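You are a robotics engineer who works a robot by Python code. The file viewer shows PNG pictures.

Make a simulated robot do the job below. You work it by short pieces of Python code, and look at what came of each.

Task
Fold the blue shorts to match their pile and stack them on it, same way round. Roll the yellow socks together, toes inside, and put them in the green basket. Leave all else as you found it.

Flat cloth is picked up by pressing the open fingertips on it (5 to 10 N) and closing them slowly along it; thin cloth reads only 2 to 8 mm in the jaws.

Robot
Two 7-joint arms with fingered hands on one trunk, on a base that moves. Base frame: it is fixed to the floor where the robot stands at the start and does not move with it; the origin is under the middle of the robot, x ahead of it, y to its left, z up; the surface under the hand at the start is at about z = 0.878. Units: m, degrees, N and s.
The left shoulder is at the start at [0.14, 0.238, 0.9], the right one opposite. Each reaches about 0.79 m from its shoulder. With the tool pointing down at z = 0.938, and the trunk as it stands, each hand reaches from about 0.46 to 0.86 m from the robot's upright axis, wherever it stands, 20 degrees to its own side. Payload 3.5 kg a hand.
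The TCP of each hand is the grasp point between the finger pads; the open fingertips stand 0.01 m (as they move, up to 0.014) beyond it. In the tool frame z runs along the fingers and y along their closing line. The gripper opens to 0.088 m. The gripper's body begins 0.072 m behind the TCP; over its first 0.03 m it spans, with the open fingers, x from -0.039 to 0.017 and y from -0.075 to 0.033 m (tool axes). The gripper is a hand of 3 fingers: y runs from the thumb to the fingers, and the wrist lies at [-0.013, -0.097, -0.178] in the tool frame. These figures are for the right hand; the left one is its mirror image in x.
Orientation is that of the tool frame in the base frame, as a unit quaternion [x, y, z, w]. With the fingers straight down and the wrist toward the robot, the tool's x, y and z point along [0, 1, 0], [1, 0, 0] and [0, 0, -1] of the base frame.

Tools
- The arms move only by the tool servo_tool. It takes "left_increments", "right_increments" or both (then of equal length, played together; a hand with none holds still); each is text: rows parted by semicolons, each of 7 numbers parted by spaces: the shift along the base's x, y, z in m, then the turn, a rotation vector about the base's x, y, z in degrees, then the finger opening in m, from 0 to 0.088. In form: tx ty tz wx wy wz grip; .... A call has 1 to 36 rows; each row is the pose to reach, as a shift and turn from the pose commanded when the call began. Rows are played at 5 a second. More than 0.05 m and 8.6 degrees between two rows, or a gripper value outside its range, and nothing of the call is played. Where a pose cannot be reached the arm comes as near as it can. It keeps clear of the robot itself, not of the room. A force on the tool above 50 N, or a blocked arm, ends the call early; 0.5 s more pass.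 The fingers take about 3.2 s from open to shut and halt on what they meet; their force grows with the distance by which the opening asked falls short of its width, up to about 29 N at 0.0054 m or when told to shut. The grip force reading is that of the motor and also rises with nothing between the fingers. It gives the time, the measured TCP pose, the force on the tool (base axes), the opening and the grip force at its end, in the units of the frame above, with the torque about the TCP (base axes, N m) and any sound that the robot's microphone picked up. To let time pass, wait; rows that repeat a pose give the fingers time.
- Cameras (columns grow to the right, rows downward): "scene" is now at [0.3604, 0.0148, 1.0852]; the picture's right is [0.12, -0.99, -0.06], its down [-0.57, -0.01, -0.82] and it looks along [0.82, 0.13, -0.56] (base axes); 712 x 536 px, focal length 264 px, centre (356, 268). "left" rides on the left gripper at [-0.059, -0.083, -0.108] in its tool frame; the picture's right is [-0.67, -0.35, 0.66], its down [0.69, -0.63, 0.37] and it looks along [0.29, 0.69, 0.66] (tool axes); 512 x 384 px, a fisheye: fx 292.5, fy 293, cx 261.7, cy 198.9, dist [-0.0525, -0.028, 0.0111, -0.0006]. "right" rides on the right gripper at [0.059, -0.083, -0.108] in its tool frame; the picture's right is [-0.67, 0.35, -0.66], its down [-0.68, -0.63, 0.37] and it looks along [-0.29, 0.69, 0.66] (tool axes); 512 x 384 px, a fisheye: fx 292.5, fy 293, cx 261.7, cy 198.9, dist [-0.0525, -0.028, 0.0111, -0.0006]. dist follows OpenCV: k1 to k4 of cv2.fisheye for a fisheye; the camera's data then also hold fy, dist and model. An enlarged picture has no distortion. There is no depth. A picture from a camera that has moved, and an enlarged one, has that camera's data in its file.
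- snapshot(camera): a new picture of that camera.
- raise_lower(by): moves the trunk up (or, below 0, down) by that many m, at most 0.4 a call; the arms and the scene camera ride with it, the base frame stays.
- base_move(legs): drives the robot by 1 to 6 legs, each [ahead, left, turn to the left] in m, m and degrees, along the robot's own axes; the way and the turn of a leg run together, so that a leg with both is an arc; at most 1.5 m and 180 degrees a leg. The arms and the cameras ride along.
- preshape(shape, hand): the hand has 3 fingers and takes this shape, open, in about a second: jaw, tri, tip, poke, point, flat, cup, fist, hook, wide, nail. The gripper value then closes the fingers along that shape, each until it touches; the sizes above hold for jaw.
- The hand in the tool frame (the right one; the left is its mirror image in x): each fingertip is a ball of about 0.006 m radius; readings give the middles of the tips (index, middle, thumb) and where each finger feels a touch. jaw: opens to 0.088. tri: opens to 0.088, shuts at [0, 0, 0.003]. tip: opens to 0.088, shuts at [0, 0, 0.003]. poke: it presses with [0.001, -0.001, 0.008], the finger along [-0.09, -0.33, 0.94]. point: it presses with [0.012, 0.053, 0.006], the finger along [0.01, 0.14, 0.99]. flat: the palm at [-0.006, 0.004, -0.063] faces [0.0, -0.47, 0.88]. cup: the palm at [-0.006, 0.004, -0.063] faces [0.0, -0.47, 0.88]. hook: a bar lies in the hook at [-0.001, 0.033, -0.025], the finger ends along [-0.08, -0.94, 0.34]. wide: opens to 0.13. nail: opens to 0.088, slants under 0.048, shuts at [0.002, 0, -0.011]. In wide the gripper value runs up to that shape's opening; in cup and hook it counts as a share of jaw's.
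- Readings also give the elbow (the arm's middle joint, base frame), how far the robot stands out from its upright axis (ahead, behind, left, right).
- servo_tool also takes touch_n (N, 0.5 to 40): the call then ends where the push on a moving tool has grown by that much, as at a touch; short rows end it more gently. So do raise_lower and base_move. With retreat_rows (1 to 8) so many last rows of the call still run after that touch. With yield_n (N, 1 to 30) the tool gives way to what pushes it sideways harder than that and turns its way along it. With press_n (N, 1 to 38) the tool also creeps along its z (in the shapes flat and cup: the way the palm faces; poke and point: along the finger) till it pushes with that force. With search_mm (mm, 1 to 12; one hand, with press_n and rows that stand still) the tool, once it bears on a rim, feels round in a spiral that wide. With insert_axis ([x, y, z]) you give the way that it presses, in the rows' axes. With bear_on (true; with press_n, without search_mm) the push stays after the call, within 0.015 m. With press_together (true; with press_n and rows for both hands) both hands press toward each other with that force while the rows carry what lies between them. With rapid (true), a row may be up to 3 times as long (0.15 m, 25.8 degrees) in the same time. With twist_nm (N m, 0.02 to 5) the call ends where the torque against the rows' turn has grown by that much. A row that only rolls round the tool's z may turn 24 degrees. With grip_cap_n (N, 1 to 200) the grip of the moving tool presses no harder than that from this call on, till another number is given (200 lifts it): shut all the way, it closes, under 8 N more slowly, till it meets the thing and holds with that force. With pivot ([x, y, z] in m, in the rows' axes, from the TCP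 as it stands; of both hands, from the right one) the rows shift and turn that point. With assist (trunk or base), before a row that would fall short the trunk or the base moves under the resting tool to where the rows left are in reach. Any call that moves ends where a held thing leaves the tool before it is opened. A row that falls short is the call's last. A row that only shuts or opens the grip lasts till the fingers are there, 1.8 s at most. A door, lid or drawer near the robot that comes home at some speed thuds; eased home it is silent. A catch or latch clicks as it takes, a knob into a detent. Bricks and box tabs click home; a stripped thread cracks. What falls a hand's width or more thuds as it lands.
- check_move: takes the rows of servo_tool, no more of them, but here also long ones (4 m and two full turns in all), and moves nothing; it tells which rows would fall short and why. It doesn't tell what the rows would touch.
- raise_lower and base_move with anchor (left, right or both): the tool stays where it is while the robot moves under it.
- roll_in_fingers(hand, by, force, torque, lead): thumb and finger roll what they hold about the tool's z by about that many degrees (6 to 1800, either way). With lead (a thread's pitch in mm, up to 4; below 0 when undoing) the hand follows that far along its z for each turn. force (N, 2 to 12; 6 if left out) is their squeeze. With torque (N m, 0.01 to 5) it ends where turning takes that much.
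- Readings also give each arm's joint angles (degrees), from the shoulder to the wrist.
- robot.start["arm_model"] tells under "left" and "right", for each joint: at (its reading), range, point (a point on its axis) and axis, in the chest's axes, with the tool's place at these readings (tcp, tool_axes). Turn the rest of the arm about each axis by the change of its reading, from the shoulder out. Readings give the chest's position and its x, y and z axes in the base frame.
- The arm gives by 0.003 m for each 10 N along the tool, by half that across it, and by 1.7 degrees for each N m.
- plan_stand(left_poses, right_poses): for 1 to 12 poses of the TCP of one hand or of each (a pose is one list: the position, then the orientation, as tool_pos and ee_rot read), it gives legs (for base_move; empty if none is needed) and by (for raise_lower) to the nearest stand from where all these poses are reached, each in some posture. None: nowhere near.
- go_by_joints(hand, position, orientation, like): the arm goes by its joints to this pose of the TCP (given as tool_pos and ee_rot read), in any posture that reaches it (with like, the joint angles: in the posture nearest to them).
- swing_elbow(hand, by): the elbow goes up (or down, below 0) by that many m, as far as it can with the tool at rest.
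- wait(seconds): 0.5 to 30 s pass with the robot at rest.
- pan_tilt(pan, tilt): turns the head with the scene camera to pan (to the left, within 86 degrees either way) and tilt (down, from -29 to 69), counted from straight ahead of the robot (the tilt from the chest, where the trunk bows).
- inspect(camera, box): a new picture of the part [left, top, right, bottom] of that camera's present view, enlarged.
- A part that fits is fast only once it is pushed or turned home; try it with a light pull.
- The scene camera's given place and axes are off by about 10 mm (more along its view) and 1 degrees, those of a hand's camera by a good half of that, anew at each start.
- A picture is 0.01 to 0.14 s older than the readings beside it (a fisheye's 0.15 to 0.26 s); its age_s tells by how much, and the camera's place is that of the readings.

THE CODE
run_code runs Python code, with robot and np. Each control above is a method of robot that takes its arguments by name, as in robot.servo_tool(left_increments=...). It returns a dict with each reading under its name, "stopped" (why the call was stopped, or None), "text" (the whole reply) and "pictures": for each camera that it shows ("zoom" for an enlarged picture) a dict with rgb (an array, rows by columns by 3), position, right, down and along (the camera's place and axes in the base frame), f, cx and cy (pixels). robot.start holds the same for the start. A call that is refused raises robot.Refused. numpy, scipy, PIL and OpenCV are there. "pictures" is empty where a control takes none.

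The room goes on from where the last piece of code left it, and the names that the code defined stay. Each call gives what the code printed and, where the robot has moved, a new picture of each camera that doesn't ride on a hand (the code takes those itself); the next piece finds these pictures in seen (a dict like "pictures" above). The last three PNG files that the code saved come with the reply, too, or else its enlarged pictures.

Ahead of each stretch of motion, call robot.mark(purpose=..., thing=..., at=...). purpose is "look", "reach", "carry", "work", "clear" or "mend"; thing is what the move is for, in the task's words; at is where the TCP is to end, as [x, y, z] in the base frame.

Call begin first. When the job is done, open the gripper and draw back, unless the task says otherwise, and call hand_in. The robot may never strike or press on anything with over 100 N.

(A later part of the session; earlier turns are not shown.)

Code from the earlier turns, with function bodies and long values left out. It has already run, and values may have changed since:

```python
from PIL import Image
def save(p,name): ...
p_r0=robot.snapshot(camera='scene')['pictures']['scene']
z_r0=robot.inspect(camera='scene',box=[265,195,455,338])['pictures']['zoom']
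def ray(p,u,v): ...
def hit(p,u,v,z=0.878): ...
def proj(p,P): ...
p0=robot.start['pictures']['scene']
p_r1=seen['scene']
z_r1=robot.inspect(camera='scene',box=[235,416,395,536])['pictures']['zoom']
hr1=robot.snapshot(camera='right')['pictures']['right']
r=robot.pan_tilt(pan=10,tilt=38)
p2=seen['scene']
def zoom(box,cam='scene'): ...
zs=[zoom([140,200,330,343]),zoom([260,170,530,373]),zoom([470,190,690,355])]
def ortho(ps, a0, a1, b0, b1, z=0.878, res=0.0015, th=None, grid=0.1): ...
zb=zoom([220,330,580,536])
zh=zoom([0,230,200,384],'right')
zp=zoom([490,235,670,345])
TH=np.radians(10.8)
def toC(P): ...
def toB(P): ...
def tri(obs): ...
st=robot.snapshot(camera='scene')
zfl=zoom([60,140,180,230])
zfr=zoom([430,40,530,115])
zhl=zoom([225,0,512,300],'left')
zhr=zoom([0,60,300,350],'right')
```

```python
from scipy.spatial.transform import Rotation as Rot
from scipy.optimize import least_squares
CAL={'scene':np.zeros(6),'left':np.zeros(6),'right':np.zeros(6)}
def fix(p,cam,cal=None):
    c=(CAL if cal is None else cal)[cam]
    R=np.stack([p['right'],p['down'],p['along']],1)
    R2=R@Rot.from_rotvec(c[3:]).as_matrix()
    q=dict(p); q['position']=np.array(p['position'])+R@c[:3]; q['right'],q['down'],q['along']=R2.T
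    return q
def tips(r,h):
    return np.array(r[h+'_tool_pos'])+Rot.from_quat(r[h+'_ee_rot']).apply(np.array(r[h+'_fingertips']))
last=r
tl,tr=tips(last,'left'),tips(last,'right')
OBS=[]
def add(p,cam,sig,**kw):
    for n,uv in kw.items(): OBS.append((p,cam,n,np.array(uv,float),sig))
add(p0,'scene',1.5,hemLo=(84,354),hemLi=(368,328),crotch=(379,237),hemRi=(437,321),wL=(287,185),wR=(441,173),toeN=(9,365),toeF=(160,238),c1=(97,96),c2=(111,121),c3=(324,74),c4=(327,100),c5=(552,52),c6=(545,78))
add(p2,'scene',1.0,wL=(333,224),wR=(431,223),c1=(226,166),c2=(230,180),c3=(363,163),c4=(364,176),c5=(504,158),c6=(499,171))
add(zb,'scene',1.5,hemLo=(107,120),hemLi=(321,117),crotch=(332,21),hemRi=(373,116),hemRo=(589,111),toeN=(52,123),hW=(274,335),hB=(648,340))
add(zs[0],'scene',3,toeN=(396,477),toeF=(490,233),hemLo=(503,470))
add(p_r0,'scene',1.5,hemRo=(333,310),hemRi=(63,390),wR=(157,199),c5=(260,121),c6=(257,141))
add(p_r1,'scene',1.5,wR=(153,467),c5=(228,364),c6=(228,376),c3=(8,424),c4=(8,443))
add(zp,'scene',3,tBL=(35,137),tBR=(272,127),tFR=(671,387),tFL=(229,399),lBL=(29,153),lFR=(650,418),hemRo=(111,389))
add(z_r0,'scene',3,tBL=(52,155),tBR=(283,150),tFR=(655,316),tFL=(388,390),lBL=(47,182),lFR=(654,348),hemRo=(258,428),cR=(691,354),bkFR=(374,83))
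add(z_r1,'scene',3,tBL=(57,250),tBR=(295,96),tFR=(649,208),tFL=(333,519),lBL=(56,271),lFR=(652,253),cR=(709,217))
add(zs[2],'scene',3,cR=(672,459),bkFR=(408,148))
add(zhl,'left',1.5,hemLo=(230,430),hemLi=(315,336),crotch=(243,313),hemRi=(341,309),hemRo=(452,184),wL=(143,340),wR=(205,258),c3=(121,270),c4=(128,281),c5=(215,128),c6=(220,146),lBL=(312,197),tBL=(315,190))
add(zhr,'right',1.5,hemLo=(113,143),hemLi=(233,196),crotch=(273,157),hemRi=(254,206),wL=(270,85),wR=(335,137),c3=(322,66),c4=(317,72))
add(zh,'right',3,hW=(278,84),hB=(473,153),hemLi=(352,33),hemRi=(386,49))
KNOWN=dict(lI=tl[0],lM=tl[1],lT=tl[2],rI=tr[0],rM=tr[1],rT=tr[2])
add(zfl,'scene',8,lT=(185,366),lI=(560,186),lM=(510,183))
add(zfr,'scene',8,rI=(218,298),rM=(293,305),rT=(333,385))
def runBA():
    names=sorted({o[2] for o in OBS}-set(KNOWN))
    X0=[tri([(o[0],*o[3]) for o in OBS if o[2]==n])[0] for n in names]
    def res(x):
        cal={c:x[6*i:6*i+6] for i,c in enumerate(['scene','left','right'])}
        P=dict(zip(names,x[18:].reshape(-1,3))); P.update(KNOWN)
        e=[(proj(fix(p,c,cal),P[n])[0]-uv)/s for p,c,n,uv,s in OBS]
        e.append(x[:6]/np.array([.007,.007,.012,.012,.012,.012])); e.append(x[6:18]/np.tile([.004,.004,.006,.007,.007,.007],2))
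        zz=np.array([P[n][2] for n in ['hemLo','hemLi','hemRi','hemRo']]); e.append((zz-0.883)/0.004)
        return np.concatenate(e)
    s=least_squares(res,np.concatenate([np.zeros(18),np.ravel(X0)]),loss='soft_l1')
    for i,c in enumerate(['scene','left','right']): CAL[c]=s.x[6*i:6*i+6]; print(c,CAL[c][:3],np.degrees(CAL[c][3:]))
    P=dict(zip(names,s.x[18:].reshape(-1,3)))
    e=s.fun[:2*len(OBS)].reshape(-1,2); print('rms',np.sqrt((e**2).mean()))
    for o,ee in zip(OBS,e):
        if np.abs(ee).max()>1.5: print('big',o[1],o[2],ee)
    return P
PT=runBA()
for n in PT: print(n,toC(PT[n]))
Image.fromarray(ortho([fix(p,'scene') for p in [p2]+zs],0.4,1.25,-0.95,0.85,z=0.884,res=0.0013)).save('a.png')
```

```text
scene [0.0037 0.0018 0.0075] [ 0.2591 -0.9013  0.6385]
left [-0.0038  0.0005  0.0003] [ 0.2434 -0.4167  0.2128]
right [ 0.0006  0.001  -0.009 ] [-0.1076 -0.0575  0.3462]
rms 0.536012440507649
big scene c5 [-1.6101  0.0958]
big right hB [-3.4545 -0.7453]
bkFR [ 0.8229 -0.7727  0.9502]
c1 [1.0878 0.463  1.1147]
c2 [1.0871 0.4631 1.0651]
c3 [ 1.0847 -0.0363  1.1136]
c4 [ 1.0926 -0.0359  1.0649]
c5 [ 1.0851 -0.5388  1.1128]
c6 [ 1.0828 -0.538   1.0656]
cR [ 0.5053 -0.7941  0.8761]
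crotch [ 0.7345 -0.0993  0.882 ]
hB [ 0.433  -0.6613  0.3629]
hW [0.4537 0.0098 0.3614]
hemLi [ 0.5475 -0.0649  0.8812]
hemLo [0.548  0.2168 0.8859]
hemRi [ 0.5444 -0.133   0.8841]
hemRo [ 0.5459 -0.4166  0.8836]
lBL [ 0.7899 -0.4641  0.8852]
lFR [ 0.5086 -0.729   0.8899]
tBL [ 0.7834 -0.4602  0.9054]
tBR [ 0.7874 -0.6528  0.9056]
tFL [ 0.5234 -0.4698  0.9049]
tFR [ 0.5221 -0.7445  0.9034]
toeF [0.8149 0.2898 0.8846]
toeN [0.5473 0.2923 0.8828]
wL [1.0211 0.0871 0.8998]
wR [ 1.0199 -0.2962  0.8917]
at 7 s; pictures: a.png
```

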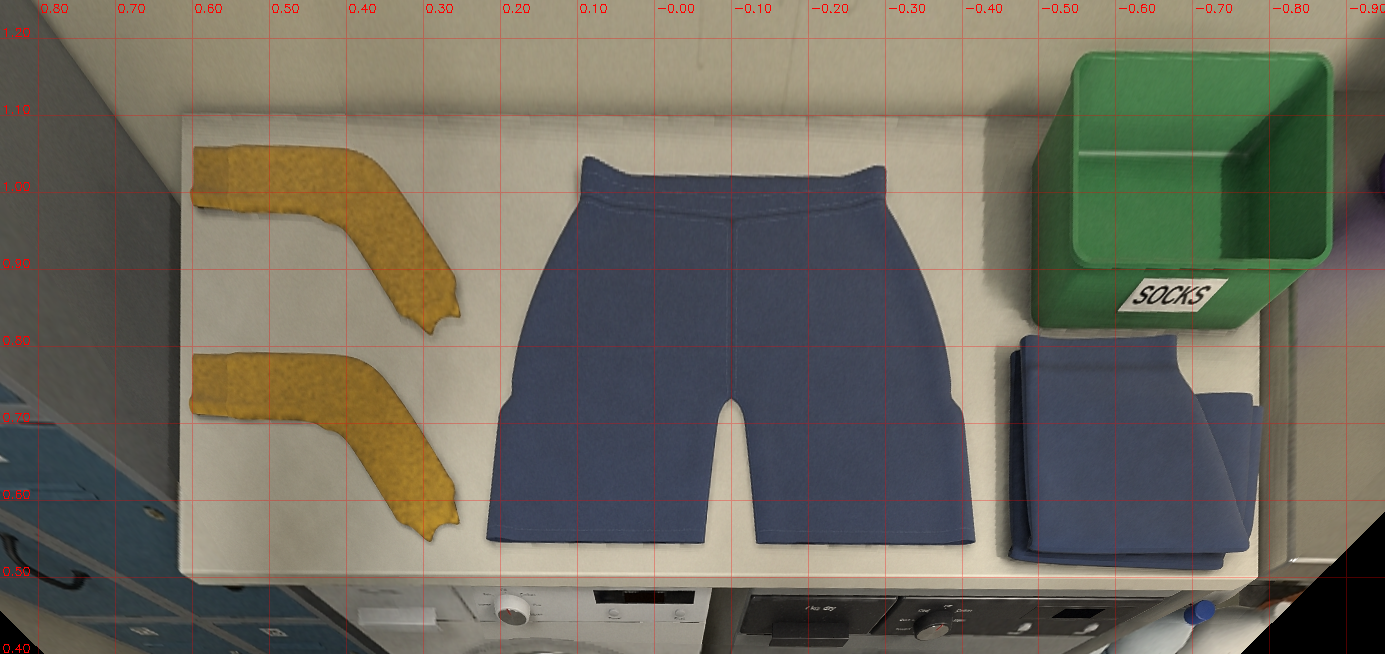

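```python
AM=robot.start['arm_model']
def rotm(ax,ang):
    x,y,z=ax; c,s=np.cos(ang),np.sin(ang); C=1-c
    return np.array([[c+x*x*C,x*y*C-z*s,x*z*C+y*s],[y*x*C+z*s,c+y*y*C,y*z*C-x*s],[z*x*C-y*s,z*y*C+x*s,c+z*z*C]])
ARM={h:dict(at=np.radians(AM[h]['at']),lim=np.radians(AM[h]['range']),pt=np.array(AM[h]['point']),ax=np.array(AM[h]['axis'])/np.linalg.norm(AM[h]['axis'],axis=1)[:,None],tcp=np.array(AM[h]['tcp']),R=Rot.from_matrix(np.array(AM[h]['tool_axes']).T).as_matrix()) for h in AM}
def fk(h,q):
    m=ARM[h]; R=np.eye(3); t=np.zeros(3); P=[];A=[]
    for i in range(7):
        P.append(R@m['pt'][i]+t); A.append(R@m['ax'][i])
        Ri=rotm(m['ax'][i],q[i]-m['at'][i]); t=t+R@(m['pt'][i]-Ri@m['pt'][i]); R=R@Ri
    return R@m['tcp']+t,R@m['R'],np.array(P),np.array(A)
def ik(h,p,R,q0,it=60,mg=np.radians(2)):
    q=q0.copy(); lim=ARM[h]['lim']
    for k in range(it):
        x,Rx,P,A=fk(h,q)
        e=np.concatenate([p-x,0.2*Rot.from_matrix(R@Rx.T).as_rotvec()])
        if np.linalg.norm(e)<3e-4: break
        J=np.vstack([np.cross(A,x-P).T,0.2*A.T])
        w=np.ones(7)
        for _ in range(2):
            Jw=J*w; dq=w*(Jw.T@np.linalg.solve(Jw@Jw.T+1e-4*np.eye(6),e))
            bad=((q+dq>lim[:,1]-mg)&(dq>0)&(q>lim[:,1]-mg-1e-3))|((q+dq<lim[:,0]+mg)&(dq<0)&(q<lim[:,0]+mg+1e-3))
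            if not bad.any(): break
            w[bad]=0
        dq*=min(1,0.4/max(1e-9,np.abs(dq).max()))
        q=np.clip(q+dq,lim[:,0]+mg,lim[:,1]-mg)
    return q,np.linalg.norm(e)
for rr in (robot.start,last):
    Rc=np.array(rr['chest axes']).T; pc=np.array(rr['chest position'])
    for h in AM:
        x,R,P,A=fk(h,np.radians(rr[h+'_joint angles'])); print(h,pc+Rc@x,rr[h+'_tool_pos'],'elbow',pc+Rc@P[3],'wrist',pc+Rc@P[5],'sh',pc+Rc@P[1])
for h in AM:
    q=ARM[h]['at'].copy()
    for e_ in (2,10,30,60,100,144):
        q[3]=np.radians(e_); x,R,P,A=fk(h,q); print(h,e_,np.linalg.norm(P[5]-P[1]).round(3),end='; ')
    print()
print(AM['left']['point'][0])
```

```text
left [0.4005 0.3899 1.0068] [0.4024, 0.3903, 1.0062] elbow [0.1343 0.5271 0.9896] wrist [0.3042 0.4026 1.185 ] sh [0.1401 0.2382 0.9001]
right [ 0.4892 -0.0471  1.1055] [0.4917, -0.0464, 1.1048] elbow [ 0.3656 -0.3058  1.1366] wrist [ 0.3919 -0.0601  1.2832] sh [ 0.1733 -0.2288  0.9162]
left [0.4006 0.3901 1.3062] [0.4026, 0.3905, 1.3057] elbow [0.0626 0.509  1.3718] wrist [0.3043 0.4022 1.4844] sh [0.0171 0.2401 1.2407]
right [ 0.4902 -0.0466  1.4048] [0.4922, -0.046, 1.4047] elbow [ 0.2408 -0.2857  1.4908] wrist [ 0.3925 -0.0596  1.5823] sh [ 0.0407 -0.2299  1.2709]
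left 2 0.588; left 10 0.59; left 30 0.582; left 60 0.537; left 100 0.422; left 144 0.237; 
right 2 0.588; right 10 0.59; right 30 0.582; right 60 0.537; right 100 0.422; right 144 0.237; 
[0.0383, 0.1725, -0.001]
at 7 s; pictures: none, as the robot has not moved
```

```python
zbl=zoom([380,190,512,384],'left'); zbr=zoom([0,270,130,384],'right')
zdl=zoom([400,90,512,290],'left'); zdr=zoom([0,200,200,360],'right')
def hs(*ps):
    H=max(p['rgb'].shape[0] for p in ps)
    return Image.fromarray(np.hstack([np.pad(p['rgb'],((0,H-p['rgb'].shape[0]),(0,0),(0,0))) for p in ps]))
hs(zbl,zbr).save('a.png'); hs(zdl,zdr).save('b.png')
print([p['rgb'].shape for p in (zbl,zbr,zdl,zdr)])
```

```text
[(512, 512, 3), (512, 512, 3), (512, 512, 3), (512, 512, 3)]
at 7 s; pictures: a.png, b.png
```

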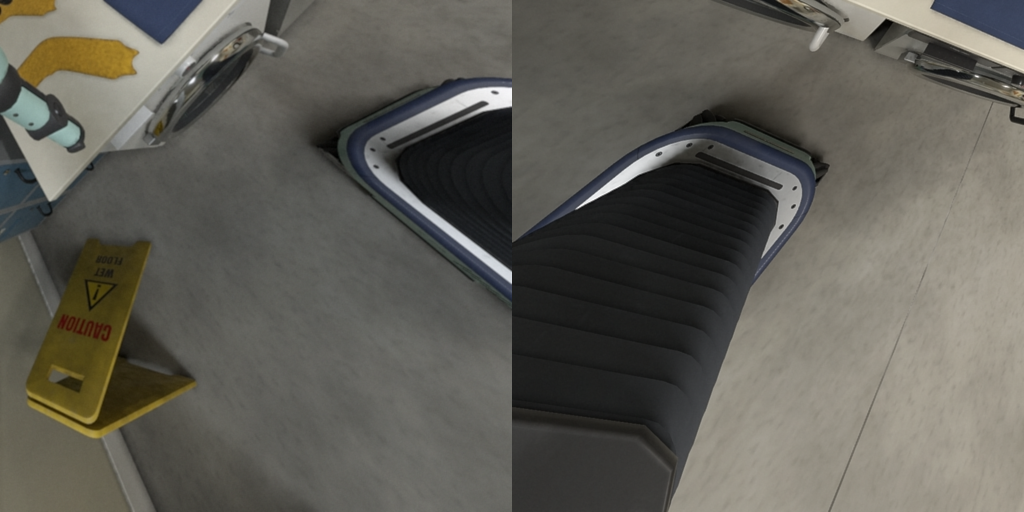

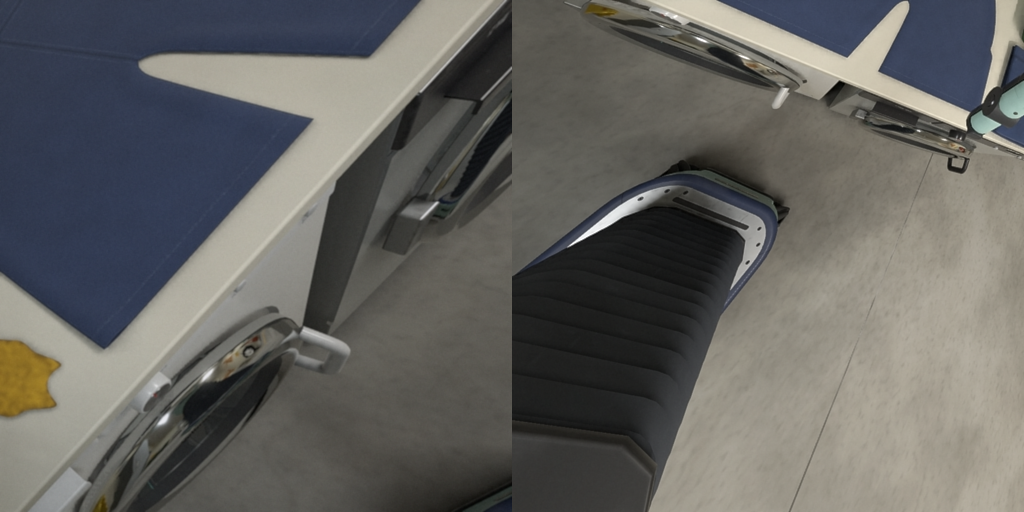

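```python
L=fix(zbl,'left');Rr=fix(zbr,'right');L2=fix(zdl,'left');R2=fix(zdr,'right')
for n,o in dict(slotL=[(L,413,142),(Rr,186,155)],slotR=[(L,487,104),(Rr,269,186)],tipL=[(L,317,146),(Rr,197,110)],tipR=[(L,448,80),(Rr,316,166)],rimFL=[(L,350,138),(Rr,188,125)]).items():
    X,e=tri(o); print(n,X,np.round(e,4))
X,e=tri([(L2,350,349),(R2,272,90)]); print('handle top',toC(X),e)
X,e=tri([(L2,335,373),(R2,264,108)]); print('handle bot',toC(X),e)
print('sign feet',toC(hit(L,152,242,0)),toC(hit(L,196,383,0)),toC(hit(L,86,240,0)),toC(hit(fix(p2,'scene'),161,493,0)))
for z in (0.15,0.2,0.25): print(z,'left side',hit(L,340,160,z),hit(L,475,280,z),hit(L,510,312,z),'column foot',hit(L,398,165,z),hit(Rr,265,200,z),hit(Rr,170,163,z))
print('lockers',toC(hit(fix(p2,'scene'),98,410,0)),toC(hit(fix(p2,'scene'),215,410,0)),toC(hit(fix(p2,'scene'),10,520,0)))
```

```text
slotL [0.1902 0.0887 0.3623] [0.0071 0.0071]
slotR [ 0.1758 -0.0995  0.2356] [0.0032 0.0032]
tipL [0.2183 0.1864 0.0168] [0.0011 0.0011]
tipR [ 0.2174 -0.1891  0.0214] [0.0009 0.0009]
rimFL [0.2226 0.1442 0.2692] [0.0005 0.0005]
handle top [0.4638 0.0132 0.5337] [0.02104085816603014, 0.021040858166030133]
handle bot [0.4478 0.0089 0.3655] [9.208141993289282e-06, 9.208141993298244e-06]
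sign feet [0.3473 0.8532 0.    ] [0.0451 1.0367 0.    ] [0.5001 1.1271 0.    ] [0.3578 0.8656 0.    ]
0.15 left side [0.1814 0.1899 0.15  ] [-0.0639  0.2082  0.15  ] [-0.1106  0.213   0.15  ] column foot [0.1297 0.1068 0.15  ] [ 0.1394 -0.1237  0.15  ] [0.1387 0.1147 0.15  ]
0.2 left side [0.1869 0.1956 0.2   ] [-0.0487  0.2132  0.2   ] [-0.0935  0.2178  0.2   ] column foot [0.1372 0.1158 0.2   ] [ 0.149  -0.1187  0.2   ] [0.1483 0.1111 0.2   ]
0.25 left side [0.1925 0.2013 0.25  ] [-0.0335  0.2182  0.25  ] [-0.0765  0.2226  0.25  ] column foot [0.1448 0.1248 0.25  ] [ 0.1587 -0.1137  0.25  ] [0.158  0.1074 0.25  ]
lockers [0.7041 1.3948 0.    ] [ 0.6912  0.7655 -0.    ] [0.2811 1.4453 0.    ]
at 7 s; pictures: none, as the robot has not moved
```

```python
for n,o in dict(cabBR=[(fix(p2,'scene'),662,53),(fix(p_r0,'scene'),388,25),(fix(p_r1,'scene'),300,289)]).items():
    X,e=tri(o); print(n,toC(X),e)
R0=np.array([[0,1,0],[1,0,0],[0,0,-1.]]).T
def RZ(d): return rotm([0,0,1],np.radians(d))
def RX(d): return rotm([1,0,0],np.radians(d))
def RY(d): return rotm([0,1,0],np.radians(d))
def ori(yaw=0,fwd=0,roll=0):
    # counter frame. yaw about z; fwd: fingers tip away from robot (about b); roll>0: wrist goes to the right (about a)
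    return RX(roll)@RY(-fwd)@RZ(yaw)@R0
def chest_model(hh):
    p=np.radians(30.3-86*hh); return np.array([-0.025+0.303*np.sin(p),0,0.624+hh+0.303*np.cos(p)]),rotm([0,1,0],p)
def chestC(stand,hh,cm=None):
    pc,Rc=chest_model(hh) if cm is None else cm
    Rz=RZ(stand[2]); return np.array([stand[0],stand[1],0])+Rz@pc,Rz@Rc
rng=np.random.default_rng(0)
def allik(h,p,R,ch,n=40):
    pc,Rc=ch; pl=Rc.T@(np.array(p)-pc); Rl=Rc.T@R; out=[]
    lim=ARM[h]['lim']
    for k in range(n):
        q,e=ik(h,pl,Rl,rng.uniform(lim[:,0],lim[:,1]))
        if e<1e-3: out.append(q)
    return out
def show(h,q,ch):
    pc,Rc=ch; x,R,P,A=fk(h,q)
    return '%s q=%s elbow=%s wrist=%s'%(h,np.degrees(q).round(0),(pc+Rc@P[3]).round(3),(pc+Rc@P[5]).round(3))
S1=(0.19,0.20,-33); S2=(0.19,-0.23,-15)
for h,p,R,S in [('left',(0.99,0.075,0.888),ori(-90,30),S1),('left',(0.99,0.0,0.98),ori(-90,40),S1),('left',(0.99,-0.24,0.895),ori(-90,40,35),S2),
                ('right',(0.58,0.18,0.888),ori(90),S1),('right',(0.58,0.18,0.888),ori(-90),S1),('right',(0.58,-0.345,0.895),ori(90,0,25),S2)]:
    ch=chestC(S,0.1); qs=allik(h,p,R,ch,30); print(p,len(qs))
    for q in sorted(qs,key=lambda q:q[0])[::max(1,len(qs)//6)]: print('   ',show(h,q,ch))
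```

```text
cabBR [ 0.8837 -0.7101  1.402 ] [0.00389784062208509, 0.0006945958548262639, 0.004326113584842687]
(0.99, 0.075, 0.888) 21
    left q=[-64. 145.  81.  64. -71.  43. 112.] elbow=[0.704 0.369 1.076] wrist=[0.912 0.172 1.048]
    left q=[  72.   44.    4.   76. -162.  102.   92.] elbow=[0.721 0.311 0.885] wrist=[0.912 0.172 1.048]
    left q=[  75.   61.  -22.   77. -132.   80.  111.] elbow=[0.733 0.37  0.942] wrist=[0.912 0.172 1.048]
    left q=[  77.   65.  -29.   77. -126.   76.  114.] elbow=[0.734 0.378 0.957] wrist=[0.912 0.172 1.048]
    left q=[ 97.   5.  68.  78. 121. 122.  35.] elbow=[0.658 0.118 0.926] wrist=[0.912 0.172 1.048]
    left q=[ 140.   70. -140.   77.  -33.   25.  101.] elbow=[0.708 0.348 1.149] wrist=[0.912 0.172 1.048]
    left q=[142.  20. 145.  77.  82.  68.  23.] elbow=[0.645 0.137 1.15 ] wrist=[0.912 0.172 1.048]
(0.99, 0.0, 0.98) 18
    left q=[ 87.  41.  -6.  71.  72. -97. -23.] elbow=[0.733 0.259 0.943] wrist=[0.885 0.097 1.124]
    left q=[ 89.  49. -18.  71.  79. -90. -21.] elbow=[0.74  0.286 0.964] wrist=[0.885 0.097 1.124]
    left q=[  90.   19.   26.   72.   49. -112.  -37.] elbow=[0.694 0.169 0.922] wrist=[0.885 0.097 1.124]
    left q=[ 95.  12.  39.  72. 141. 114.  60.] elbow=[0.674 0.134 0.933] wrist=[0.885 0.097 1.124]
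    left q=[102.   5.  54.  72. 129. 112.  51.] elbow=[0.653 0.103 0.956] wrist=[0.885 0.097 1.124]
    left q=[ 139.   65. -122.   72.  123.  -33.  -33.] elbow=[0.707 0.32  1.156] wrist=[0.885 0.097 1.124]
(0.99, -0.24, 0.895) 13
    left q=[ 91.  23.  -9.  61. 162. 116.  62.] elbow=[ 0.681 -0.1    0.927] wrist=[ 0.885 -0.243  1.069]
    left q=[ 94.   2.  31.  61. 121. 116.  39.] elbow=[ 0.646 -0.187  0.92 ] wrist=[ 0.885 -0.243  1.069]
    left q=[  97.   -2.   40.   61.    8. -113.  -70.] elbow=[ 0.638 -0.205  0.928] wrist=[ 0.885 -0.244  1.069]
    left q=[105.  45. -60.  62.  92. -90. -33.] elbow=[ 0.696 -0.034  1.016] wrist=[ 0.885 -0.243  1.069]
    left q=[ 110.   47.  -73.   62. -130.   83.   99.] elbow=[ 0.694 -0.031  1.041] wrist=[ 0.885 -0.243  1.069]
    left q=[ 119.   49.  -91.   62. -113.   72.  104.] elbow=[ 0.688 -0.034  1.078] wrist=[ 0.885 -0.243  1.069]
    left q=[ 141.   37. -144.   61.  -56.   44.  101.] elbow=[ 0.655 -0.095  1.156] wrist=[ 0.885 -0.243  1.069]
(0.58, 0.18, 0.888) 12
    right q=[  80.  -21.  -24.   94.  122. -155.   37.] elbow=[ 0.442 -0.027  0.848] wrist=[0.593 0.083 1.066]
    right q=[  87.   -9.  -34.   94. -157.  130.  111.] elbow=[ 0.46  -0.082  0.872] wrist=[0.593 0.083 1.066]
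    right q=[  93.   -1.  -41.   94. -138.  114.  123.] elbow=[ 0.469 -0.118  0.902] wrist=[0.593 0.083 1.066]
    right q=[132.  21. -84.  96. 142. -54. -17.] elbow=[ 0.46  -0.168  1.11 ] wrist=[0.593 0.083 1.066]
    right q=[ 159.   16. -113.   95. -161.  -39.  -66.] elbow=[ 0.417 -0.088  1.215] wrist=[0.593 0.083 1.066]
    right q=[ 167.   11. -123.   95. -137.  -44.  -83.] elbow=[ 0.399 -0.046  1.234] wrist=[0.593 0.083 1.066]
(0.58, 0.18, 0.888) 3
    right q=[ 144.  -11.  -79.   68. -143.  156.  -84.] elbow=[0.465 0.011 1.103] wrist=[0.567 0.277 1.066]
    right q=[ 159.  -10.  -93.   68. -104.  128.  -69.] elbow=[0.435 0.037 1.152] wrist=[0.567 0.277 1.066]
    right q=[ 168.  -11. -102.   68.  -85.  117.  -68.] elbow=[0.411 0.061 1.173] wrist=[0.567 0.277 1.066]
(0.58, -0.345, 0.895) 12
    right q=[  58.    3.    2.  124. -161.  151.   93.] elbow=[ 0.459 -0.515  0.761] wrist=[ 0.593 -0.508  1.015]
    right q=[  58.    4.    2.  124. -158.  149.   95.] elbow=[ 0.459 -0.52   0.761] wrist=[ 0.593 -0.508  1.015]
    right q=[ 98.  70. -69. 126. -55.  43. 119.] elbow=[ 0.436 -0.749  1.025] wrist=[ 0.593 -0.508  1.015]
    right q=[114.  72. -88. 126. -35.  35. 105.] elbow=[ 0.435 -0.74   1.076] wrist=[ 0.593 -0.508  1.015]
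    right q=[ 144.   66. -126.  125.   13.   34.   60.] elbow=[ 0.436 -0.693  1.17 ] wrist=[ 0.593 -0.508  1.015]
    right q=[ 149.   63. -132.  125.   22.   37.   51.] elbow=[ 0.437 -0.677  1.188] wrist=[ 0.593 -0.508  1.015]
at 7 s; pictures: none, as the robot has not moved
```

```python
THd=np.degrees(TH)
def standC(r):
    x,y,hd=r['robot x, y, heading']; c=toC([x,y,0]); return np.array([c[0],c[1],hd-THd])
def leg(Sfrom,Sto):
    d=RZ(-Sfrom[2])@np.array([Sto[0]-Sfrom[0],Sto[1]-Sfrom[1],0]); w=np.radians(Sto[2]-Sfrom[2])
    if abs(w)<1e-6: return [float(d[0]),float(d[1]),0.0]
    V=np.array([[np.sin(w),-(1-np.cos(w))],[1-np.cos(w),np.sin(w)]])/w
    v=np.linalg.solve(V,d[:2]); return [round(float(v[0]),4),round(float(v[1]),4),round(float(np.degrees(w)),2)]
def poseC(r,h):
    return toC(r[h+'_tool_pos']),RZ(-THd)@Rot.from_quat(r[h+'_ee_rot']).as_matrix()
def chC(r): return toC(r['chest position']),RZ(-THd)@np.array(r['chest axes']).T
def rep(r):
    global last
    if 'left_tool_pos' in r: last=r
    print('t',r['t'],'stopped',r['stopped'],'stand',standC(r).round(3))
    for h in ('left','right'):
        p,R=poseC(r,h)
        print(' ',h,p.round(4),'z',R[:,2].round(2),'y',R[:,1].round(2),'F',toC(r[h+'_force']).round(1),'w',r[h+'_width'],'g',r[h+'_gripper_force'],'q',r[h+'_joint angles'],'el',toC(r[h+'_elbow']).round(3))
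    std=('t:','left_','right_','trunk travel','robot x','stands out','chest ','head pan')
    for l in r['text'].split('\n'):
        if not l.startswith(std) or 'touch' in l: print('   >',l)
def mark(purpose,thing,pC): robot.mark(purpose=purpose,thing=thing,at=[round(float(x),3) for x in toB(pC)])
mark('reach','blue shorts',(0.99,0.075,0.95))
r=robot.raise_lower(by=-0.215); rep(r); print(r['chest position'],r['chest axes'],chest_model(0.101))
```

```text
t 10.6 stopped None stand [ -0.004  -0.002 -10.8  ]
  left [0.4675 0.3083 1.0927] z [-0. -0. -1.] y [ 0.98 -0.19  0.  ] F [ 0.8 -0.2  2.2] w 0.0877 g 0.1 q [8.6, 99.7, 63.5, 112.9, 146.8, -128.7, 79.6] el [0.244 0.495 1.067]
  right [ 0.4722 -0.1373  1.1921] z [ 0. -0. -1.] y [ 0.98 -0.18  0.  ] F [ 0.4 -0.1  0.4] w 0.0877 g 0.1 q [162.5, 54.7, -91.4, 87.9, -108.0, 110.7, -149.9] el [ 0.223 -0.358  1.273]
[0.068, 0.0006, 1.0121] [[0.9466, -0.0002, -0.3224], [0.0, 1.0, -0.0006], [0.3224, 0.0006, 0.9466]] (array([0.0866, 0.    , 1.0067]), array([[ 0.9297,  0.    ,  0.3684],
       [ 0.    ,  1.    ,  0.    ],
       [-0.3684,  0.    ,  0.9297]]))
at 11 s; pictures: scene
```

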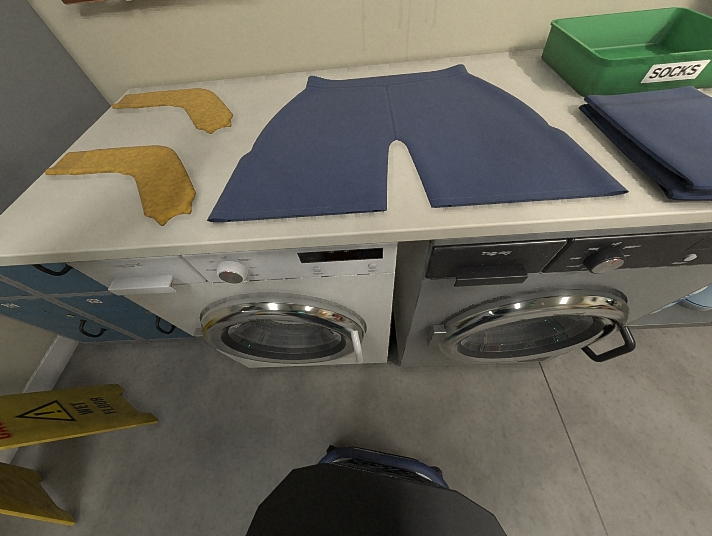

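```python
p3=seen['scene']
S1=(0.19,0.18,-31)
lg=leg(standC(last),S1); print(lg)
mark('reach','blue shorts',(0.74,0.30,1.09))
r=robot.base_move(legs=[lg]); rep(r)
r=robot.pan_tilt(pan=15,tilt=24); rep(r)
```

```text
[0.1173, 0.2403, -20.2]
t 18.4 stopped stopped in leg 1: the robot was blocked (base on something outside, ahead, 0.25 m up); the commanded pose is now the measured one stand [  0.17    0.167 -29.1  ]
  left [0.7136 0.3099 1.0908] z [-0.  0. -1.] y [ 0.87 -0.49 -0.  ] F [-2.  -1.   1.5] w 0.0877 g 0.0 q [8.6, 99.7, 63.5, 113.0, 146.8, -128.7, 79.6] el [0.558 0.558 1.067]
  right [ 0.5792 -0.1151  1.1897] z [-0. -0. -1.] y [ 0.87 -0.49 -0.  ] F [-0.8  0.5  0.2] w 0.0877 g 0.0 q [162.3, 54.7, -91.4, 87.9, -108.0, 110.6, -149.9] el [ 0.272 -0.246  1.272]
   > stops so far: 1
   > stopped in leg 1: the robot was blocked (base on something outside, ahead, 0.25 m up); the commanded pose is now the measured one
t 19.6 stopped None stand [  0.169   0.167 -29.   ]
  left [0.7122 0.3096 1.0915] z [-0.  0. -1.] y [ 0.87 -0.49 -0.  ] F [0.3 1.1 0.8] w 0.0877 g 0.0 q [8.6, 99.7, 63.4, 113.0, 146.8, -128.6, 79.6] el [0.557 0.557 1.067]
  right [ 0.5779 -0.1153  1.1901] z [ 0. -0. -1.] y [ 0.87 -0.49  0.  ] F [-0.5 -0.  -0.1] w 0.0877 g 0.1 q [162.3, 54.7, -91.4, 87.9, -108.0, 110.6, -149.9] el [ 0.272 -0.246  1.272]
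   > stops so far: 1
at 20 s; pictures: scene
```

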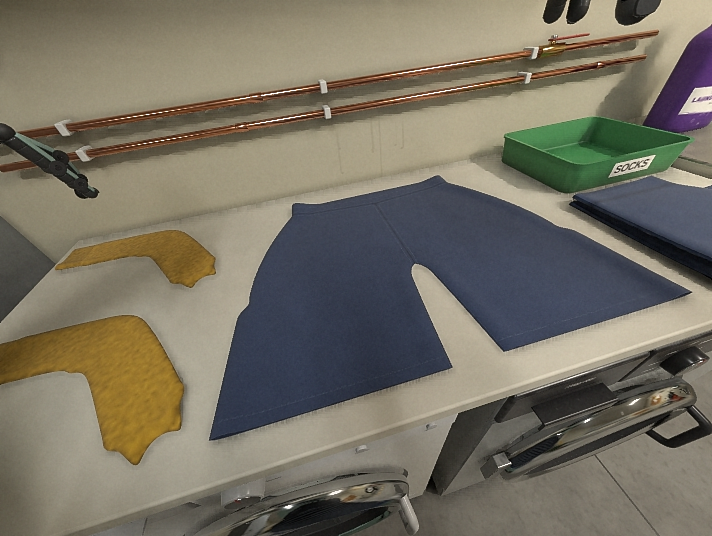

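```python
p4=seen['scene']
z4a=zoom([255,170,375,260]); z4b=zoom([180,370,300,460])
Image.fromarray(ortho([fix(p,'scene') for p in [p4,z4a,z4b]],0.4,1.25,-0.95,0.85,z=0.884,res=0.0013)).save('a.png')
hs(z4a,z4b).save('b.png')
ch=chC(last)
for h,p,R in [('left',(0.99,0.075,0.888),ori(-90,35)),('left',(0.99,0.005,0.96),ori(-90,40)),('left',(0.98,0.075,0.94),ori(-90,35)),
                ('right',(0.58,0.18,0.888),ori(85)),('right',(0.58,0.18,0.94),ori(85))]:
    qs=[q for q in allik(h,p,R,ch,60) if q[5]<0 and q[0]>1]; print(p,len(qs))
    for q in sorted(qs,key=lambda q:q[0])[::max(1,len(qs)//6)]: print('   ',show(h,q,ch))
```

```text
(0.99, 0.075, 0.888) 9
    left q=[ 73.  38.   5.  67.  74. -94. -39.] elbow=[0.679 0.289 0.897] wrist=[0.898 0.172 1.041]
    left q=[ 79.  60. -35.  68.  94. -68. -36.] elbow=[0.693 0.359 0.967] wrist=[0.898 0.172 1.041]
    left q=[ 79.  60. -35.  68.  95. -68. -36.] elbow=[0.693 0.359 0.968] wrist=[0.898 0.172 1.041]
    left q=[  81.   17.   39.   68.   48. -109.  -52.] elbow=[0.653 0.193 0.893] wrist=[0.898 0.172 1.041]
    left q=[ 81.  61. -39.  68.  96. -65. -36.] elbow=[0.693 0.362 0.976] wrist=[0.898 0.172 1.041]
    left q=[  90.    8.   60.   68.   29. -111.  -66.] elbow=[0.638 0.144 0.922] wrist=[0.898 0.172 1.041]
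    left q=[106.  70. -89.  68. 120. -40. -46.] elbow=[0.69  0.368 1.067] wrist=[0.898 0.172 1.041]
    left q=[ 106.    4.   90.   68.    0. -102.  -87.] elbow=[0.624 0.105 0.988] wrist=[0.898 0.172 1.041]
    left q=[109.  70. -94.  68. 123. -38. -48.] elbow=[0.689 0.365 1.075] wrist=[0.898 0.172 1.041]
(0.99, 0.005, 0.96) 18
    left q=[ 86.  34.  -0.  60.  66. -92. -37.] elbow=[0.686 0.237 0.947] wrist=[0.885 0.102 1.104]
    left q=[ 87.  40. -12.  60.  73. -86. -34.] elbow=[0.693 0.26  0.961] wrist=[0.885 0.102 1.104]
    left q=[ 88.  45. -22.  60.  79. -80. -33.] elbow=[0.697 0.277 0.976] wrist=[0.885 0.102 1.104]
    left q=[  91.   16.   33.   60.   40. -102.  -50.] elbow=[0.656 0.162 0.942] wrist=[0.885 0.102 1.104]
    left q=[ 100.    6.   58.   61.   18. -101.  -65.] elbow=[0.631 0.116 0.971] wrist=[0.885 0.102 1.104]
    left q=[114.   2.  88.  61.  -9. -92. -84.] elbow=[0.609 0.087 1.028] wrist=[0.885 0.102 1.104]
(0.98, 0.075, 0.94) 12
    left q=[ 78.  47.  -7.  69.  84. -93. -31.] elbow=[0.692 0.315 0.94 ] wrist=[0.888 0.172 1.093]
    left q=[ 84.  61. -33.  69.  97. -75. -31.] elbow=[0.695 0.358 0.989] wrist=[0.888 0.172 1.093]
    left q=[ 87.  64. -41.  69. 100. -70. -32.] elbow=[0.695 0.365 1.005] wrist=[0.888 0.172 1.093]
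    left q=[ 111.    4.   88.   70.   -0. -108.  -82.] elbow=[0.621 0.1   1.015] wrist=[0.888 0.172 1.093]
    left q=[ 120.    5.  103.   70.  -17. -100.  -93.] elbow=[0.614 0.095 1.056] wrist=[0.888 0.172 1.093]
    left q=[ 137.   65. -135.   70.  162.  -29.  -70.] elbow=[0.663 0.337 1.161] wrist=[0.888 0.172 1.093]
(0.58, 0.18, 0.888) 12
    right q=[  79.  -21.  -24.   89.  106. -143.   28.] elbow=[ 0.425 -0.04   0.86 ] wrist=[0.584 0.082 1.066]
    right q=[  89.   -5.  -39.   90.  109. -114.   20.] elbow=[ 0.453 -0.114  0.902] wrist=[0.584 0.082 1.066]
    right q=[105.  10. -59.  90. 117. -83.   9.] elbow=[ 0.466 -0.169  0.992] wrist=[0.584 0.082 1.066]
    right q=[126.  18. -83.  91. 134. -54.  -9.] elbow=[ 0.455 -0.172  1.103] wrist=[0.584 0.082 1.066]
    right q=[ 155.   13. -115.   91. -162.  -36.  -62.] elbow=[ 0.408 -0.09   1.214] wrist=[0.584 0.082 1.066]
    right q=[ 162.    9. -123.   90. -140.  -39.  -76.] elbow=[ 0.393 -0.057  1.229] wrist=[0.584 0.082 1.066]
(0.58, 0.18, 0.94) 15
    right q=[  88.  -21.  -18.   87.  115. -148.   37.] elbow=[ 0.444 -0.039  0.898] wrist=[0.584 0.082 1.118]
    right q=[  89.  -20.  -20.   87.  114. -146.   36.] elbow=[ 0.446 -0.044  0.9  ] wrist=[0.584 0.082 1.118]
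    right q=[  98.   -3.  -36.   87.  116. -114.   23.] elbow=[ 0.467 -0.117  0.948] wrist=[0.584 0.082 1.118]
    right q=[112.  11. -56.  88. 124. -86.  11.] elbow=[ 0.468 -0.165  1.03 ] wrist=[0.584 0.082 1.118]
    right q=[ 159.   17. -113.   88. -162.  -43.  -54.] elbow=[ 0.391 -0.095  1.235] wrist=[0.584 0.082 1.118]
    right q=[ 159.   17. -113.   88. -162.  -43.  -55.] elbow=[ 0.391 -0.094  1.235] wrist=[0.584 0.082 1.118]
    right q=[ 166.   13. -122.   88. -141.  -46.  -68.] elbow=[ 0.373 -0.061  1.25 ] wrist=[0.584 0.082 1.118]
    right q=[ 168.   11. -124.   88. -137.  -48.  -70.] elbow=[ 0.369 -0.052  1.252] wrist=[0.584 0.082 1.118]
at 20 s; pictures: a.png, b.png
```

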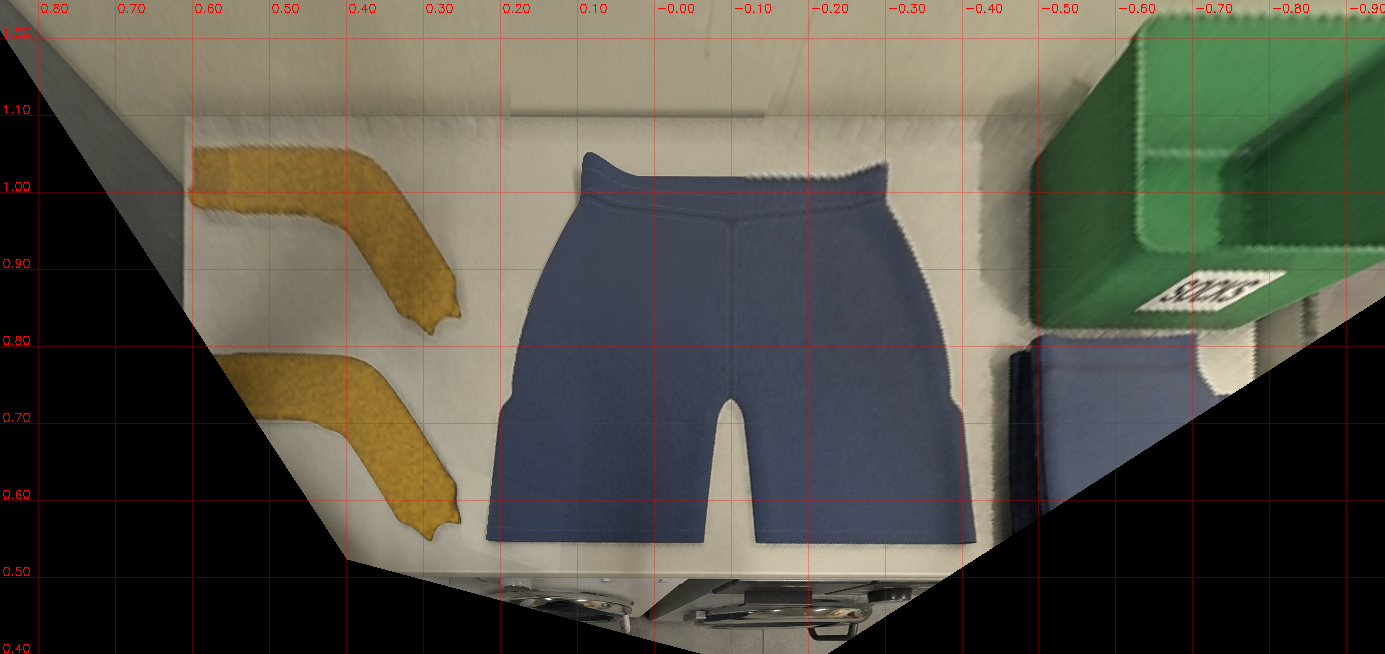

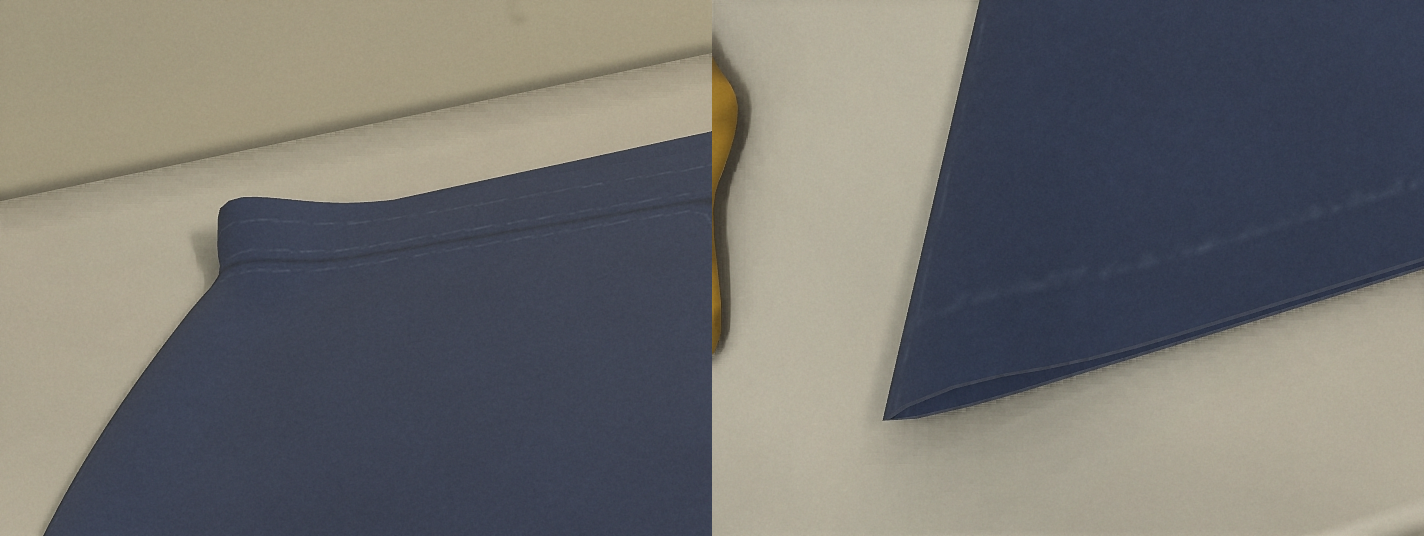

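```python
from scipy.interpolate import PchipInterpolator
from scipy.spatial.transform import Slerp
GRIP={'left':0.088,'right':0.088}
def cur(h):
    p,R=poseC(last,h); return (p,R,GRIP[h])
def curve(keys,ts=None):
    P=np.array([k[0] for k in keys],float); Rs=Rot.from_matrix(np.array([k[1] for k in keys])); G=np.array([k[2] for k in keys],float)
    if ts is None:
        d=np.maximum(np.linalg.norm(np.diff(P,axis=0),axis=1)/0.04,np.degrees((Rs[1:]*Rs[:-1].inv()).magnitude())/7.5)
        d=np.maximum(d,np.abs(np.diff(G))/0.0055)+1e-3
        ts=np.concatenate([[0],np.cumsum(d)])/d.sum()
    f=PchipInterpolator(ts,P); sl=Slerp(ts,Rs)
    return lambda s:(f(s),sl(np.clip(s,0,1)).as_matrix(),float(np.interp(s,ts,G)))
def law(n,ease=0.2):
    t=np.linspace(0,1,400); v=np.minimum(1,np.minimum(t,1-t)/max(ease,1e-6)*0.8+0.2); s=np.cumsum(v); s=(s-s[0])/(s[-1]-s[0])
    return np.interp(np.arange(1,n+1)/n,t,s)
def plan(left=None,right=None,v=0.04,w=8.0,n=None,ts=None,ease=0.2):
    cs={h:curve([cur(h)]+list(k),ts) for h,k in (('left',left),('right',right)) if k is not None}
    for N in ([n] if n else range(2,200)):
        out={h:[c(s) for s in law(N,ease)] for h,c in cs.items()}; ok=True
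        for h,o in out.items():
            seq=[cur(h)]+o
            for A,B in zip(seq[:-1],seq[1:]):
                if np.linalg.norm(A[0]-B[0])>v or np.degrees(Rot.from_matrix(B[1]@A[1].T).magnitude())>w: ok=False;break
        if ok or n: return out
def rows(h,seq,start=None):
    p0,R0_,_=cur(h) if start is None else start; Rz=RZ(THd); o=[]
    for p,R,g in seq:
        d=Rz@(np.array(p)-p0); rv=Rz@np.degrees(Rot.from_matrix(R@R0_.T).as_rotvec())
        o.append('%.4f %.4f %.4f %.2f %.2f %.2f %.4f'%(*d,*rv,min(0.088,max(0,g))))
    return '; '.join(o)
def args(pl): return {h+'_increments':rows(h,s) for h,s in pl.items()}
def check(pl):
    n=len(next(iter(pl.values())))
    if n>36:
        idx=np.linspace(0,n-1,36).round().astype(int); pl={h:[s[i] for i in idx] for h,s in pl.items()}
    r=robot.check_move(**args(pl)); print(n,'rows:',r['text']); return r
def go(pl,**kw):
    n=len(next(iter(pl.values()))); k=int(np.ceil(n/36)); b=np.linspace(0,n,k+1).round().astype(int)
    for i in range(k):
        part={h:s[b[i]:b[i+1]] for h,s in pl.items()}
        r=robot.servo_tool(**args(part),**kw)
        for h in part: GRIP[h]=part[h][-1][2]
        rep(r)
        if r['stopped']: break
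    return r
preL=((0.985,0.066,0.945),ori(-90,35),0.052); preR=((0.582,0.176,0.945),ori(85),0.058)
pl=plan(left=[preL],right=[((0.60,0.10,1.05),ori(50),0.07),preR]); r_=check(pl); print({k:v for k,v in r_.items() if k not in('text','pictures')})
for h,q1 in (('left',[112,70,-98,69,125,-40,-46]),('right',[126,18,-80,89,134,-60,-5])):
    q0=np.array(last[h+'_joint angles']); pc,Rc=chC(last)
    for s in np.linspace(0,1,9):
        x,R,P,A=fk(h,np.radians(q0+s*(np.array(q1)-q0))); print(h,s,'tcp',(pc+Rc@x).round(2),'el',(pc+Rc@P[3]).round(2),'wr',(pc+Rc@P[5]).round(2))
```

```text
17 rows: left hand would fall short: row 15, 16, 17 (row 15: joint 1, 2 at its end (1 is at the shoulder); short by 0.008 m and 1.0 degrees; another posture of the arm reaches the last pose; with assist the robot looks for a place from which the rows are in reach)
right hand would fall short: row 10, 11, 12, 13, 14, 15, 16, 17 (row 10: joint 7 at its end (1 is at the shoulder); short by 0.015 m and 5.0 degrees; another posture of the arm reaches the last pose; with assist the robot looks for a place from which the rows are in reach)
left fingertips at the last pose, as now bent (base frame): [[0.961, 0.2, 0.94], [0.973, 0.202, 0.948], [0.946, 0.298, 0.944]]
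right fingertips at the last pose, as now bent (base frame): [[0.528, 0.33, 0.943], [0.542, 0.332, 0.942], [0.543, 0.232, 0.944]]
{'stopped': None, 'left hand would fall short': 'row 15, 16, 17 (row 15: joint 1, 2 at its end (1 is at the shoulder); short by 0.008 m and 1.0 degrees; another posture of the arm reaches the last pose; with assist the robot looks for a place from which the rows are in reach)', 'right hand would fall short': 'row 10, 11, 12, 13, 14, 15, 16, 17 (row 10: joint 7 at its end (1 is at the shoulder); short by 0.015 m and 5.0 degrees; another posture of the arm reaches the last pose; with assist the robot looks for a place from which the rows are in reach)', 'left fingertips at the last pose, as now bent (base frame)': [[0.961, 0.2, 0.94], [0.973, 0.202, 0.948], [0.946, 0.298, 0.944]], 'right fingertips at the last pose, as now bent (base frame)': [[0.528, 0.33, 0.943], [0.542, 0.332, 0.942], [0.543, 0.232, 0.944]]}
left 0.0 tcp [0.71 0.31 1.09] el [0.56 0.56 1.07] wr [0.63 0.37 1.27]
left 0.125 tcp [0.74 0.29 1.06] el [0.57 0.55 1.04] wr [0.69 0.38 1.24]
left 0.25 tcp [0.77 0.26 1.03] el [0.59 0.54 1.03] wr [0.75 0.37 1.2 ]
left 0.375 tcp [0.81 0.22 0.99] el [0.62 0.52 1.01] wr [0.8  0.34 1.15]
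left 0.5 tcp [0.83 0.17 0.96] el [0.64 0.49 1.01] wr [0.83 0.3  1.11]
left 0.625 tcp [0.86 0.13 0.92] el [0.66 0.46 1.01] wr [0.86 0.26 1.08]
left 0.75 tcp [0.89 0.09 0.89] el [0.68 0.42 1.03] wr [0.87 0.22 1.05]
left 0.875 tcp [0.93 0.07 0.88] el [0.69 0.39 1.05] wr [0.89 0.18 1.04]
left 1.0 tcp [0.98 0.08 0.89] el [0.69 0.36 1.08] wr [0.9  0.17 1.05]
right 0.0 tcp [ 0.58 -0.12  1.19] el [ 0.27 -0.25  1.27] wr [ 0.48 -0.08  1.37]
right 0.125 tcp [ 0.58 -0.    1.15] el [ 0.3  -0.24  1.26] wr [ 0.51 -0.06  1.34]
right 0.25 tcp [0.58 0.1  1.16] el [ 0.33 -0.23  1.25] wr [ 0.54 -0.04  1.3 ]
right 0.375 tcp [0.59 0.17 1.2 ] el [ 0.36 -0.22  1.23] wr [ 0.56 -0.02  1.26]
right 0.5 tcp [0.65 0.19 1.23] el [ 0.38 -0.21  1.21] wr [ 0.58 -0.    1.22]
right 0.625 tcp [0.71 0.18 1.19] el [ 0.41 -0.2   1.19] wr [0.59 0.02 1.19]
right 0.75 tcp [0.74 0.16 1.09] el [ 0.43 -0.19  1.16] wr [0.59 0.04 1.15]
right 0.875 tcp [0.7  0.16 0.97] el [ 0.44 -0.18  1.13] wr [0.59 0.06 1.11]
right 1.0 tcp [0.59 0.17 0.9 ] el [ 0.46 -0.17  1.1 ] wr [0.59 0.08 1.08]
at 20 s; pictures: scene
```

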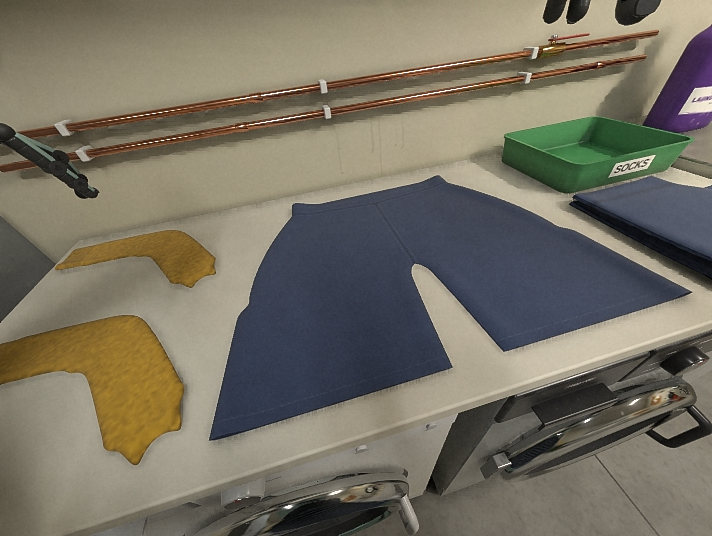

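```python
def quatB(R): return [float(x) for x in Rot.from_matrix(RZ(THd)@R).as_quat()]
def gbj(h,p,R,like=None):
    kw={} if like is None else dict(like=[float(x) for x in like])
    r=robot.go_by_joints(hand=h,position=[float(x) for x in toB(p)],orientation=quatB(R),**kw); rep(r); return r
mark('reach','blue shorts (waist corner)',(0.98,0.066,0.955))
r=gbj('left',(0.98,0.066,0.955),ori(-90,35),[116,70,-98,69,128,-45,-42])
mark('reach','blue shorts (hem corner)',(0.582,0.176,0.95))
r=gbj('right',(0.582,0.176,0.95),ori(85),[128,19,-76,88,136,-64,-4])
def hands(name='a.png'):
    global hl,hr
    hl=robot.snapshot(camera='left')['pictures']['left']; hr=robot.snapshot(camera='right')['pictures']['right']
    im=hs(hl,hr); im.resize((int(im.width*1.5),int(im.height*1.5)),Image.LANCZOS).save(name)
hands()
```

```text
t 23.7 stopped None stand [  0.169   0.167 -29.   ]
  left [0.98   0.0656 0.9546] z [ 0.57  0.   -0.82] y [ 0. -1. -0.] F [-1.3 -0.9 -0.1] w 0.0877 g 0.2 q [115.8, 71.6, -92.0, 69.5, 122.9, -47.2, -40.5] el [0.682 0.366 1.101]
  right [ 0.5782 -0.1156  1.19  ] z [ 0. -0. -1.] y [ 0.87 -0.49  0.  ] F [-1.5  0.1 -0.1] w 0.0877 g 0.0 q [162.3, 54.7, -91.1, 88.0, -108.3, 111.0, -150.0] el [ 0.272 -0.246  1.272]
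   > stops so far: 1
t 27.9 stopped None stand [  0.169   0.167 -29.   ]
  left [0.9798 0.0667 0.955 ] z [ 0.57  0.   -0.82] y [ 0. -1.  0.] F [ 0.2 -0.6  1.3] w 0.0877 g 0.1 q [115.7, 71.7, -92.0, 69.6, 122.9, -47.1, -40.6] el [0.682 0.367 1.102]
  right [0.5829 0.1762 0.9498] z [-0. -0. -1.] y [ 0.09  1.   -0.  ] F [-0.4 -0.9  0.5] w 0.0877 g 0.1 q [126.7, 19.3, -72.3, 88.2, 136.9, -66.4, -2.0] el [ 0.452 -0.175  1.111]
   > stops so far: 1
at 28 s; pictures: scene, a.png
```

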